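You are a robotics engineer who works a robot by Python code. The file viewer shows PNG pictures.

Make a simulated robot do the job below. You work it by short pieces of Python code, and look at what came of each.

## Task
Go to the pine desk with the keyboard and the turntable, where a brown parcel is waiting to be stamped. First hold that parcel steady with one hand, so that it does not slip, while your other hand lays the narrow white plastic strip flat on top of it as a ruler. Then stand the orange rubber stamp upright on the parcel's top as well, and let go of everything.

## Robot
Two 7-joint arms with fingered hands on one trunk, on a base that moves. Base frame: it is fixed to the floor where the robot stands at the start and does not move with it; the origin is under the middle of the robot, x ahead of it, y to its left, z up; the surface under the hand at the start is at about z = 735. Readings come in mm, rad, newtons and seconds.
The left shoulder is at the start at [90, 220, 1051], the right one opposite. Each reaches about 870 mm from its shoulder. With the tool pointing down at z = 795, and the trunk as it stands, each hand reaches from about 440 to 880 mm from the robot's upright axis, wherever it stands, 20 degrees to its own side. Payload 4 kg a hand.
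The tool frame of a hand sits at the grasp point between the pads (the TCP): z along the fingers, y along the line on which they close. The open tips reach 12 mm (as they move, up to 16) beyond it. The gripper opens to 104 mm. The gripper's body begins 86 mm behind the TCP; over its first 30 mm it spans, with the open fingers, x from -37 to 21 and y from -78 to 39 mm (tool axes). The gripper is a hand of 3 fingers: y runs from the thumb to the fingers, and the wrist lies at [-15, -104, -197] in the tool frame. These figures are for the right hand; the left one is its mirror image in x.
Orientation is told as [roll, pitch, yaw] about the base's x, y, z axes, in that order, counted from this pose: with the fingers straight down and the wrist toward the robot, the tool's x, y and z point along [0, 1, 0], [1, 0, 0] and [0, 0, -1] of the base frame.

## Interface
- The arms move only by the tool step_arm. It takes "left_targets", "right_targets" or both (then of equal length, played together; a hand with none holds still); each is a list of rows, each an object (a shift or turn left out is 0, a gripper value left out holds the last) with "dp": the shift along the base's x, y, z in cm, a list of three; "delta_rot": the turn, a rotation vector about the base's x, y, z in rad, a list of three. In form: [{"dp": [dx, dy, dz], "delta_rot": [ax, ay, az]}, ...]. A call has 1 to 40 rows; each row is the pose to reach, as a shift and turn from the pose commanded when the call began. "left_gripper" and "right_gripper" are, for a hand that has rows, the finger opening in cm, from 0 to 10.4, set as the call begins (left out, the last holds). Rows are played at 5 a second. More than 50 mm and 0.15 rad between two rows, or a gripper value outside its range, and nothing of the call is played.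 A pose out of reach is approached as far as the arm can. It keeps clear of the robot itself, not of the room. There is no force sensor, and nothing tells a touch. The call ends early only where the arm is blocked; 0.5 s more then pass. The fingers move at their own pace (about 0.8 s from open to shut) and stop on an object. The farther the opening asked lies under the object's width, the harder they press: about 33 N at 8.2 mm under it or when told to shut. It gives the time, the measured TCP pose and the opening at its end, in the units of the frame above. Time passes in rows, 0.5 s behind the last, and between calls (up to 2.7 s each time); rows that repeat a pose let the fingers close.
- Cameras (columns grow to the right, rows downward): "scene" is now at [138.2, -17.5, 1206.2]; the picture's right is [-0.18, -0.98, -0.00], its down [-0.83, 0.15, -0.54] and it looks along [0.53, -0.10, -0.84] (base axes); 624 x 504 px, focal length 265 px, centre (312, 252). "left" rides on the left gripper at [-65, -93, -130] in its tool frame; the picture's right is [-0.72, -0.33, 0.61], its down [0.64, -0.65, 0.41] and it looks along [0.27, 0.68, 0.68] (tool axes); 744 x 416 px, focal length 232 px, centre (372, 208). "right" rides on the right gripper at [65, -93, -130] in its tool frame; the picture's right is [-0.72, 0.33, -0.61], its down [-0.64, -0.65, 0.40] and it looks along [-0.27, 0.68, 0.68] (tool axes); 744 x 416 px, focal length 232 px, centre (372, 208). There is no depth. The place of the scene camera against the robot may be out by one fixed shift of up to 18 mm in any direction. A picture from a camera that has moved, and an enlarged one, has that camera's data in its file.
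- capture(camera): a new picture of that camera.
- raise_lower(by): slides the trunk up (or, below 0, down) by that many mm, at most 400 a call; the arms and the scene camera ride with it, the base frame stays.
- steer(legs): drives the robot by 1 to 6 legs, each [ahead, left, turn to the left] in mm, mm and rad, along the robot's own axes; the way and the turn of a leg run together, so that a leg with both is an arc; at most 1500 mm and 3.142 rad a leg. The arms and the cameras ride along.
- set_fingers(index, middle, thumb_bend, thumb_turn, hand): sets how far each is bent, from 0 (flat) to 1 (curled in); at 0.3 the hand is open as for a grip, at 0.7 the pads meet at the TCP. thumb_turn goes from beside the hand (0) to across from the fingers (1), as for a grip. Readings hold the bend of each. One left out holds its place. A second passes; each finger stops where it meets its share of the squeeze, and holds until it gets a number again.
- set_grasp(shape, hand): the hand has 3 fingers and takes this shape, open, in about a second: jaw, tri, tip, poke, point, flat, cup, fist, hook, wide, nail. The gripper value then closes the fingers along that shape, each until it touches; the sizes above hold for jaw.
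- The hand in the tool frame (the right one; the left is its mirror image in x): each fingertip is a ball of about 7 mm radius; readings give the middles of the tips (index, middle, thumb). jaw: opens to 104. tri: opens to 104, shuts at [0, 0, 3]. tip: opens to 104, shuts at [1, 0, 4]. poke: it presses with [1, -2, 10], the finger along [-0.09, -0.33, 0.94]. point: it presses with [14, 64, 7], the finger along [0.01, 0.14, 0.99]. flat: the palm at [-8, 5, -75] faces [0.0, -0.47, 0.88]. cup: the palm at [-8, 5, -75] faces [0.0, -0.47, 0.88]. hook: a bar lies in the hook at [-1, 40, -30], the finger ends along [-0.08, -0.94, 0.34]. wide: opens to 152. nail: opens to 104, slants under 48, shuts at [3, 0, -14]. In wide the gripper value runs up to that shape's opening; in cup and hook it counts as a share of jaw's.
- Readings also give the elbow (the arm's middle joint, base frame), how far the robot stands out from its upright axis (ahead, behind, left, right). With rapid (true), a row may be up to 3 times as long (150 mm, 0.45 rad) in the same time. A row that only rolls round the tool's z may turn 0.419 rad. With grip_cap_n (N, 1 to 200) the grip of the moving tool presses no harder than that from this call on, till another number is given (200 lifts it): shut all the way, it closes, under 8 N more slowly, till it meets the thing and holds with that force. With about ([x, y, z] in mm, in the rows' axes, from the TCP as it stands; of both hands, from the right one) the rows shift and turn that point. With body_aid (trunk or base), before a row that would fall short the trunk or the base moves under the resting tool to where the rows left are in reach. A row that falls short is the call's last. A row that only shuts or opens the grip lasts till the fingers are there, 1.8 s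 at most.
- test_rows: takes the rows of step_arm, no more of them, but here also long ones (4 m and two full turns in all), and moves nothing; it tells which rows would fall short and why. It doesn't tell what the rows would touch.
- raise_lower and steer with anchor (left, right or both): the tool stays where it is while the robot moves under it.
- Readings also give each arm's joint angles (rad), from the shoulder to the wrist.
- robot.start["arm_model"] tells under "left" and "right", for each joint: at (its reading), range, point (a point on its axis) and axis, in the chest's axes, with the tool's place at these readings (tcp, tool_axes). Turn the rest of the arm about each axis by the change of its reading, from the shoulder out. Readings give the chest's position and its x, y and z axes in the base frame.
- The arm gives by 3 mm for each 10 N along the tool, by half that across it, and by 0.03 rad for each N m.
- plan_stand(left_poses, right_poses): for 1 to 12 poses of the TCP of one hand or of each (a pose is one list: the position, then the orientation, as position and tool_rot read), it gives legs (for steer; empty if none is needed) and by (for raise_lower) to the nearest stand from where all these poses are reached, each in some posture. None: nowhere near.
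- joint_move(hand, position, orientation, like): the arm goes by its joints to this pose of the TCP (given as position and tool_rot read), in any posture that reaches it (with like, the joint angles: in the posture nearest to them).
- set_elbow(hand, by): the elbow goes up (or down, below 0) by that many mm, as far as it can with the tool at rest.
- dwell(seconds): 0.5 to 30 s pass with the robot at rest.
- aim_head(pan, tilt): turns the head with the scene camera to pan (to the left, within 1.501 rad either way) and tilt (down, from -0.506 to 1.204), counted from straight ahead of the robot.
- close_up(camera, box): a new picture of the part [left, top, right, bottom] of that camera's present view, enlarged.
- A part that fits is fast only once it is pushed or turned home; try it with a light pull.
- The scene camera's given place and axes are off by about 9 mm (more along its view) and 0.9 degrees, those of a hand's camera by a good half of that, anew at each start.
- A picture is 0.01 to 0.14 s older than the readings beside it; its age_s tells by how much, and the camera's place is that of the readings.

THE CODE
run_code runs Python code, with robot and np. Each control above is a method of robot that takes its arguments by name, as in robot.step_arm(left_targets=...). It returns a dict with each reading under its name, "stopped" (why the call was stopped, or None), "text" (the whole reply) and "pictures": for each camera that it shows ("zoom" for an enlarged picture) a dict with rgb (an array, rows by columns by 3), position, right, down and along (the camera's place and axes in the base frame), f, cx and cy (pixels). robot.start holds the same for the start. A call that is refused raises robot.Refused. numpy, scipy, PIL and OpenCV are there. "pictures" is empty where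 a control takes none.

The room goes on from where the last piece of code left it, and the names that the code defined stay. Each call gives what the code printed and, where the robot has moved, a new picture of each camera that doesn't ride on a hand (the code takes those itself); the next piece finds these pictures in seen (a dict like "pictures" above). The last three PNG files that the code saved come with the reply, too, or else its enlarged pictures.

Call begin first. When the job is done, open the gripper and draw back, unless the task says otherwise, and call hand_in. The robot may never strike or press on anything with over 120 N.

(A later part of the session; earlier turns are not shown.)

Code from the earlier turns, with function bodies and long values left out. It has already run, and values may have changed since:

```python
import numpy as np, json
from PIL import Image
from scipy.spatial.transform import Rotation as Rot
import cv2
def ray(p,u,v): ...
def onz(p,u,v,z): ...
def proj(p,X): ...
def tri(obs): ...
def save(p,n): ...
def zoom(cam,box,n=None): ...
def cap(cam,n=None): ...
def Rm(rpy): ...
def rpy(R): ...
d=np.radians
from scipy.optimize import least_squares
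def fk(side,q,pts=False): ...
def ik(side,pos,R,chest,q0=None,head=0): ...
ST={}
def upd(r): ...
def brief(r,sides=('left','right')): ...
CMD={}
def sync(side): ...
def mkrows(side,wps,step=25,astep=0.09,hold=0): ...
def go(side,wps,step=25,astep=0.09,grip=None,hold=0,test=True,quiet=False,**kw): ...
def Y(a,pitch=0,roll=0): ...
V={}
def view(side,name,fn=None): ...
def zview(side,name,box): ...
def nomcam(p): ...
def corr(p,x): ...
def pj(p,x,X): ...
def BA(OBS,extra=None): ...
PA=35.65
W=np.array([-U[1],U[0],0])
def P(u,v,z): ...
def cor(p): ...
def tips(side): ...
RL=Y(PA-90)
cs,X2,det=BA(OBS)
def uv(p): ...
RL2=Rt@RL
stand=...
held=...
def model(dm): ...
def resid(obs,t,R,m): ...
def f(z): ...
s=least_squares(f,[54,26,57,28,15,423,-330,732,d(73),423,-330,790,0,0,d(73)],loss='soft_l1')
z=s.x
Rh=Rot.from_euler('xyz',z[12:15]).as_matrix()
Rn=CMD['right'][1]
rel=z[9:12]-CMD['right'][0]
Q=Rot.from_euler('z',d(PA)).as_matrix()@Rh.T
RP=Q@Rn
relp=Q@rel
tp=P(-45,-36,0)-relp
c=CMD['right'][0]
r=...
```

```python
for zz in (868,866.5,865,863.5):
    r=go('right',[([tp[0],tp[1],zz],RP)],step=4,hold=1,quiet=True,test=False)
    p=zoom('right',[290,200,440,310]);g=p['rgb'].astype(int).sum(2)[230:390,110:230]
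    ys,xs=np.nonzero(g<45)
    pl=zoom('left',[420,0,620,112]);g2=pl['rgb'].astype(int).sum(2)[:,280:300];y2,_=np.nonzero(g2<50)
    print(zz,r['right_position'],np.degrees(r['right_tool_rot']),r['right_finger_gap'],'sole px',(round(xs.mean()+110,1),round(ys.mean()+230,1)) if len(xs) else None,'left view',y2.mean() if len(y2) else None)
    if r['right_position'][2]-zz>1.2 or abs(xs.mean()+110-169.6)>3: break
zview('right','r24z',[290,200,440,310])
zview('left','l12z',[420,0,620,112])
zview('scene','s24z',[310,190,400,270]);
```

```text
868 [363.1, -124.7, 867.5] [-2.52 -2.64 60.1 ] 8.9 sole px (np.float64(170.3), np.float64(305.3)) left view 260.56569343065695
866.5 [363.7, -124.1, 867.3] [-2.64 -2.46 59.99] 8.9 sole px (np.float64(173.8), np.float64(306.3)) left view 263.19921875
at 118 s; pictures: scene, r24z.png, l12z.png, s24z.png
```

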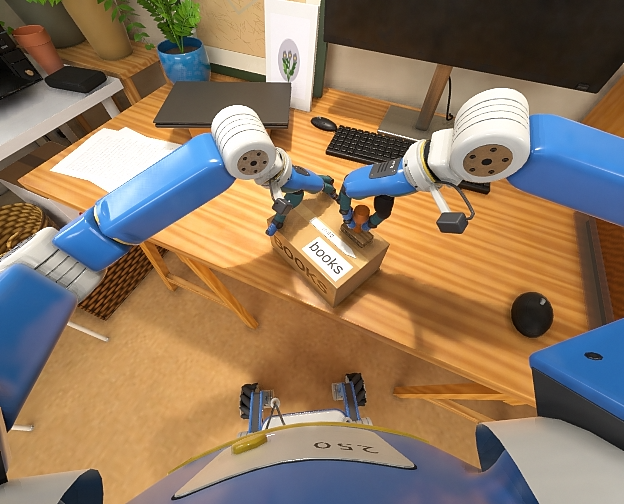

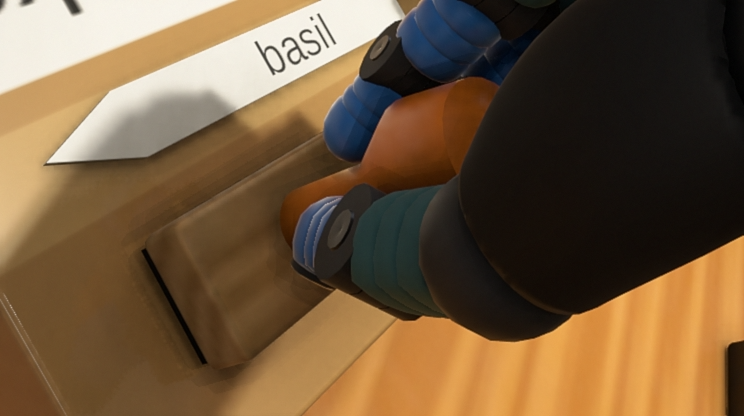

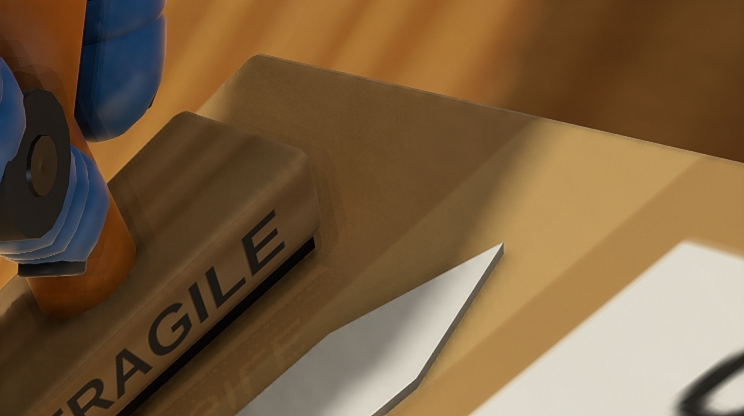

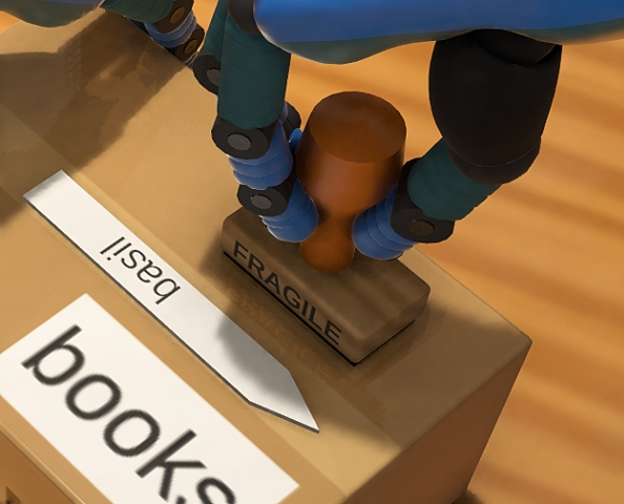

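```python
r=go('right',[CMD['right']],grip=22,hold=3,test=False,quiet=True);print(r['right_finger_gap'])
r=go('right',[CMD['right']],grip=62,hold=4,test=False)
print(r['right_fingertips'])
zview('right','r25z',[270,170,450,310])
zview('scene','s25z',[300,180,410,275]);
```

```text
22.1
t=121.5 stopped=None
 right pos [363.6, -123.9, 867.2] rot(deg) [-2.7 -2.6 60. ] gap 61.1 q [0.782, 1.292, -0.63, 2.367, 1.424, -1.061, 0.145] elbow [167.7, -503.8, 1009.1]
[[6.2, 38.0, 4.3], [-10.3, 37.8, 3.6], [-0.1, -39.1, 2.9]]
at 122 s; pictures: scene, r25z.png, s25z.png
```

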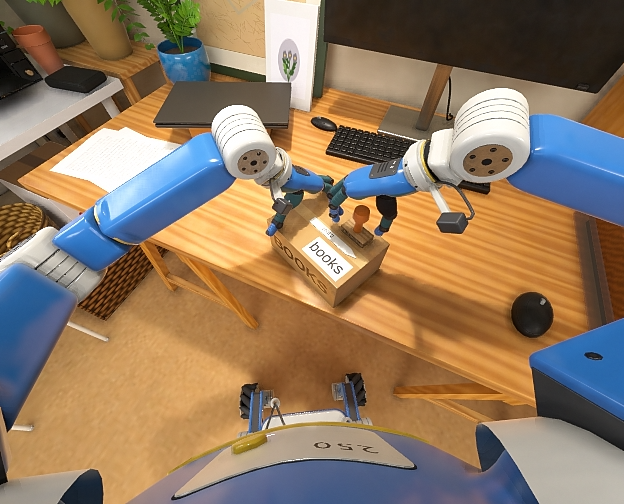

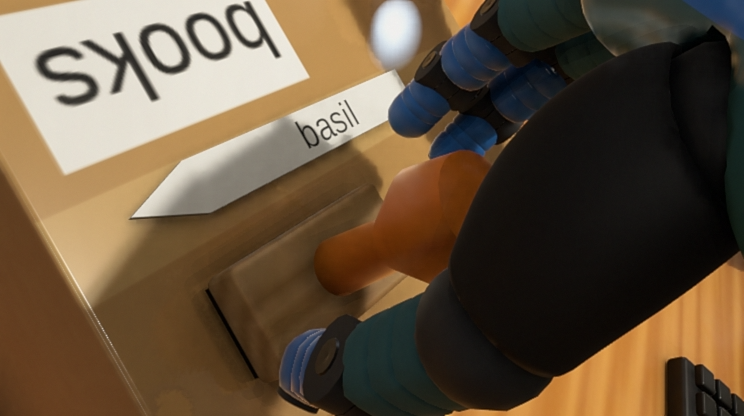

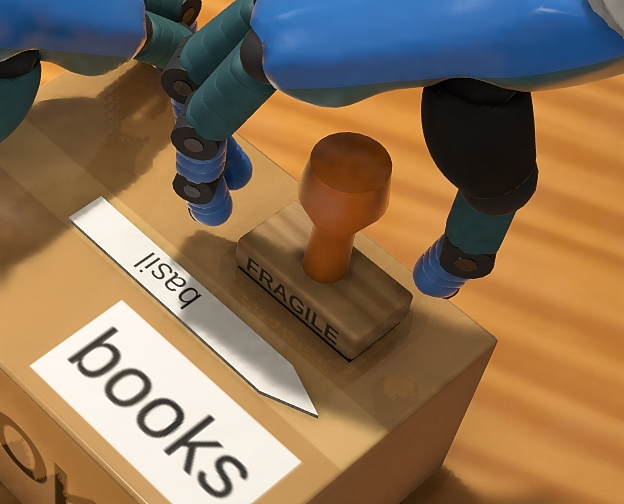

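```python
c=CMD['right'][0]
r=go('right',[([c[0],c[1],935],RP),([370,-220,965],Y(50)),([390,-340,990],Y(35))],step=12,astep=0.06)
before=zoom('scene',[255,170,405,315],'before.png')
r=go('left',[CMD['left']],grip=152,hold=4,test=False)
print([uv(t) for t in tips('left')])
cl=CMD['left'][0]
r=go('left',[(cl+[0,0,6],RL2),(cl+[0,0,40]-W*2,RL2)],step=4,hold=1,test=False)
print([uv(t) for t in tips('left')])
after=zoom('scene',[255,170,405,315],'after.png')
```

```text
test: every row is in reach
right fingertips at the last pose, as now bent (base frame): [[418.0, -312.0, 985.0], [428.0, -326.0, 985.0], [359.0, -361.0, 987.0]]
t=127.1 stopped=None
 right pos [391.3, -338.5, 989.4] rot(deg) [ 0.2 -0.1 35.2] gap 61.1 q [0.532, 2.047, -0.361, 2.039, 2.224, -0.911, -0.269] elbow [9.3, -511.8, 1182.2]
t=128.7 stopped=None
 left pos [436.6, -34.5, 802.5] rot(deg) [  0.1   5.2 -54.3] gap 151.8 q [0.942, 0.557, -0.805, 1.908, 0.986, -1.421, 0.316] elbow [283.7, 328.4, 901.8]
[array([ 61.89, -81.32, 809.45]), array([ 79.09, -80.83, 807.62]), array([ 67.92,  84.52, 825.4 ])]
t=131.3 stopped=None
 left pos [438.4, -36.6, 838.3] rot(deg) [  0.    4.6 -54.4] gap 151.5 q [1.0, 0.559, -0.759, 1.916, 1.04, -1.471, 0.332] elbow [298.8, 325.2, 920.3]
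[array([ 61.29, -85.23, 845.46]), array([ 78.99, -86.08, 844.69]), array([ 67.66,  80.49, 860.55])]
at 131 s; pictures: scene, before.png, after.png
```

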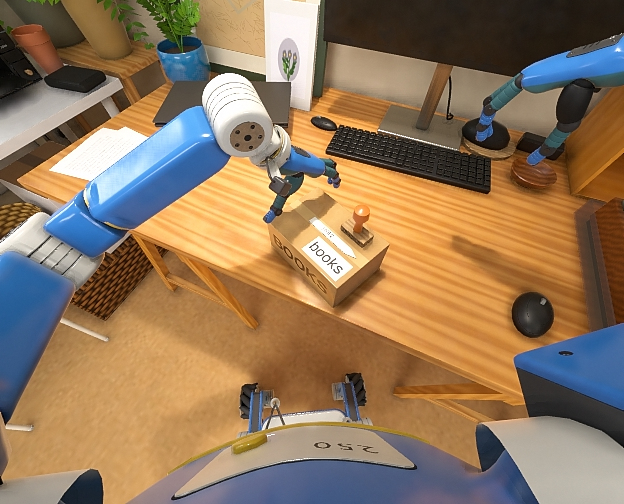

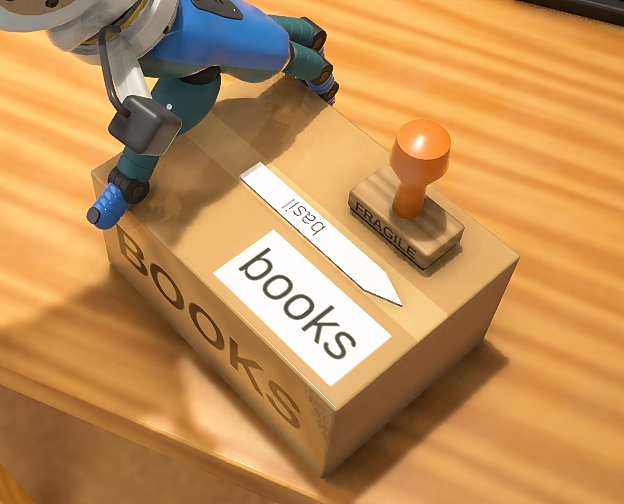

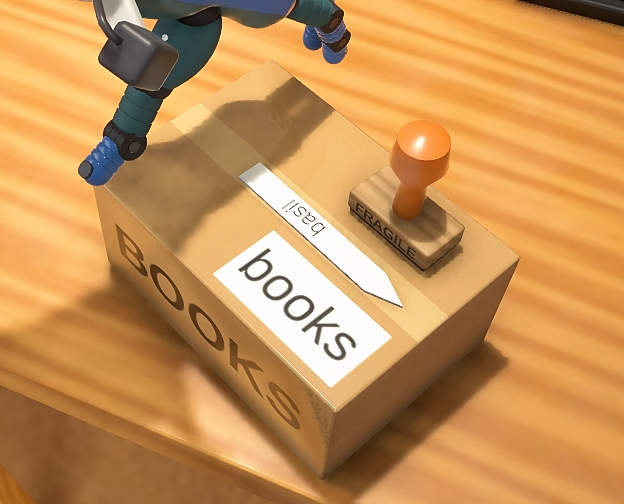

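```python
cl=CMD['left'][0]
r=go('left',[(cl+[0,0,70],RL),([440,190,1000],Y(-45))],step=15,astep=0.06)
upd(robot.set_grasp(shape='jaw',hand='left'))
go('right',[CMD['right']],grip=104,hold=3,test=False,quiet=True)
brief(robot.dwell(seconds=3))
pf=zview('scene','fin',[255,170,405,315]);q=cor(pf)
im=pf['rgb'].copy()
for n in 'ABCD': cv2.circle(im,tuple(int(v) for v in proj(q,X2[n])),5,(0,255,0),1)
Image.fromarray(im).save('fin.png')
pl=view('left','lf','lf.png');c_=proj(cor(pl),P(-10,0,830))
zview('left','lfz',[c_[0]-110,max(0,c_[1]-70),c_[0]+110,max(0,c_[1]-70)+140]);
```

```text
test: every row is in reach
left fingertips at the last pose, as now bent (base frame): [[494.0, 128.0, 1014.0], [507.0, 139.0, 1013.0], [381.0, 249.0, 1016.0]]
t=136.1 stopped=None
 left pos [439.8, 190.5, 1000.9] rot(deg) [ -0.3  -0.1 -45.1] gap 151.5 q [0.894, 1.051, -0.185, 2.011, 1.504, -1.651, 0.169] elbow [224.7, 460.9, 988.8]
t=146.3 stopped=None
 left pos [439.9, 190.1, 1000.7] rot(deg) [ -0.1   0.  -45.1] gap 95.3 q [0.895, 1.051, -0.187, 2.011, 1.504, -1.651, 0.169] elbow [224.7, 460.9, 988.8]
 right pos [392.0, -339.2, 988.0] rot(deg) [ 0.1  0.1 35.2] gap 97.9 q [0.534, 2.054, -0.368, 2.042, 2.231, -0.904, -0.272] elbow [8.9, -509.9, 1183.8]
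at 147 s; pictures: scene, fin.png, lf.png, lfz.png
```

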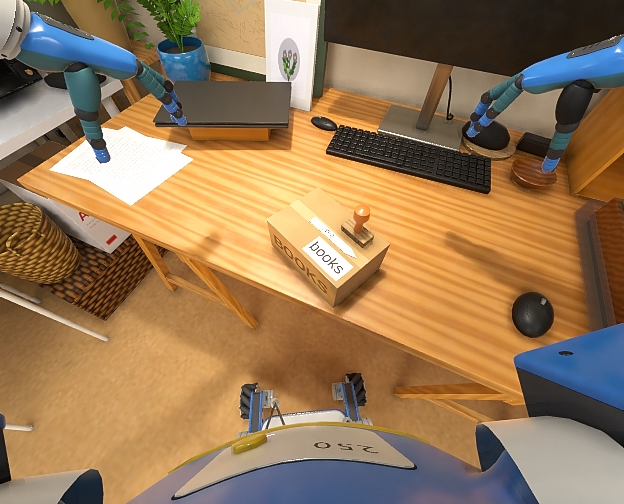

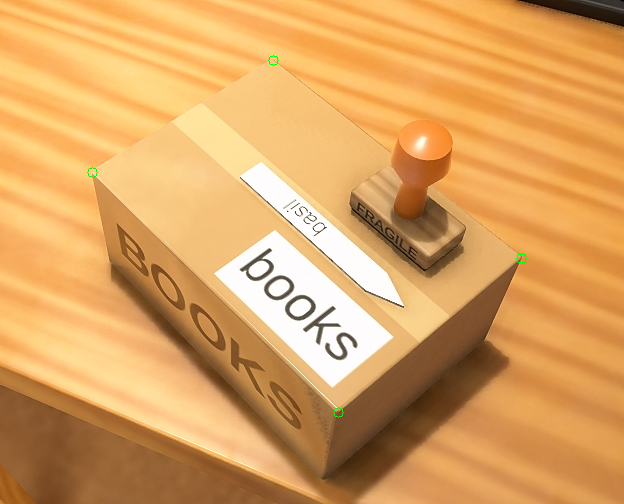

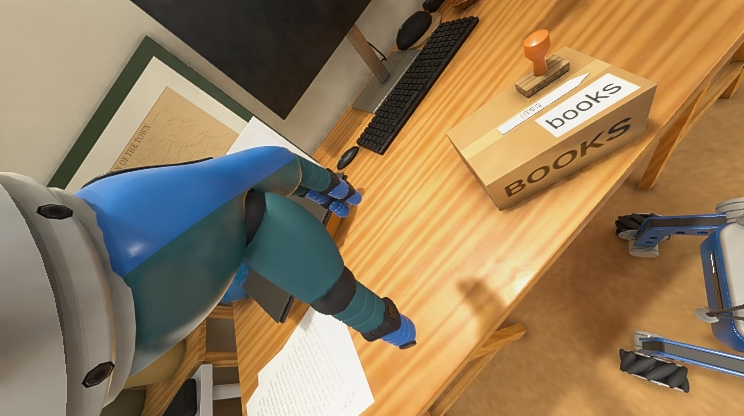

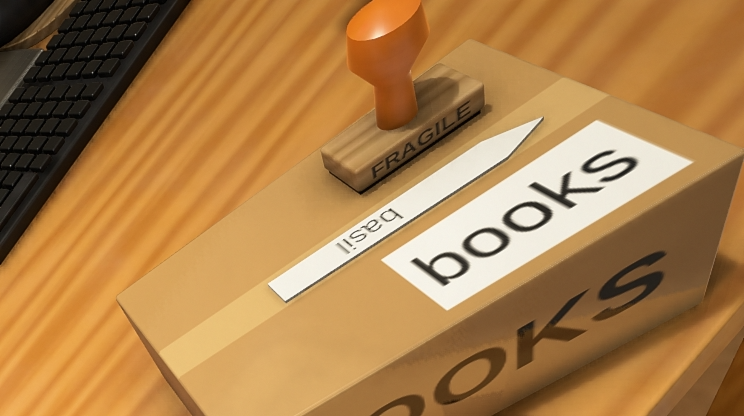

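Request:
hand_in()

```text
Handed in.
```

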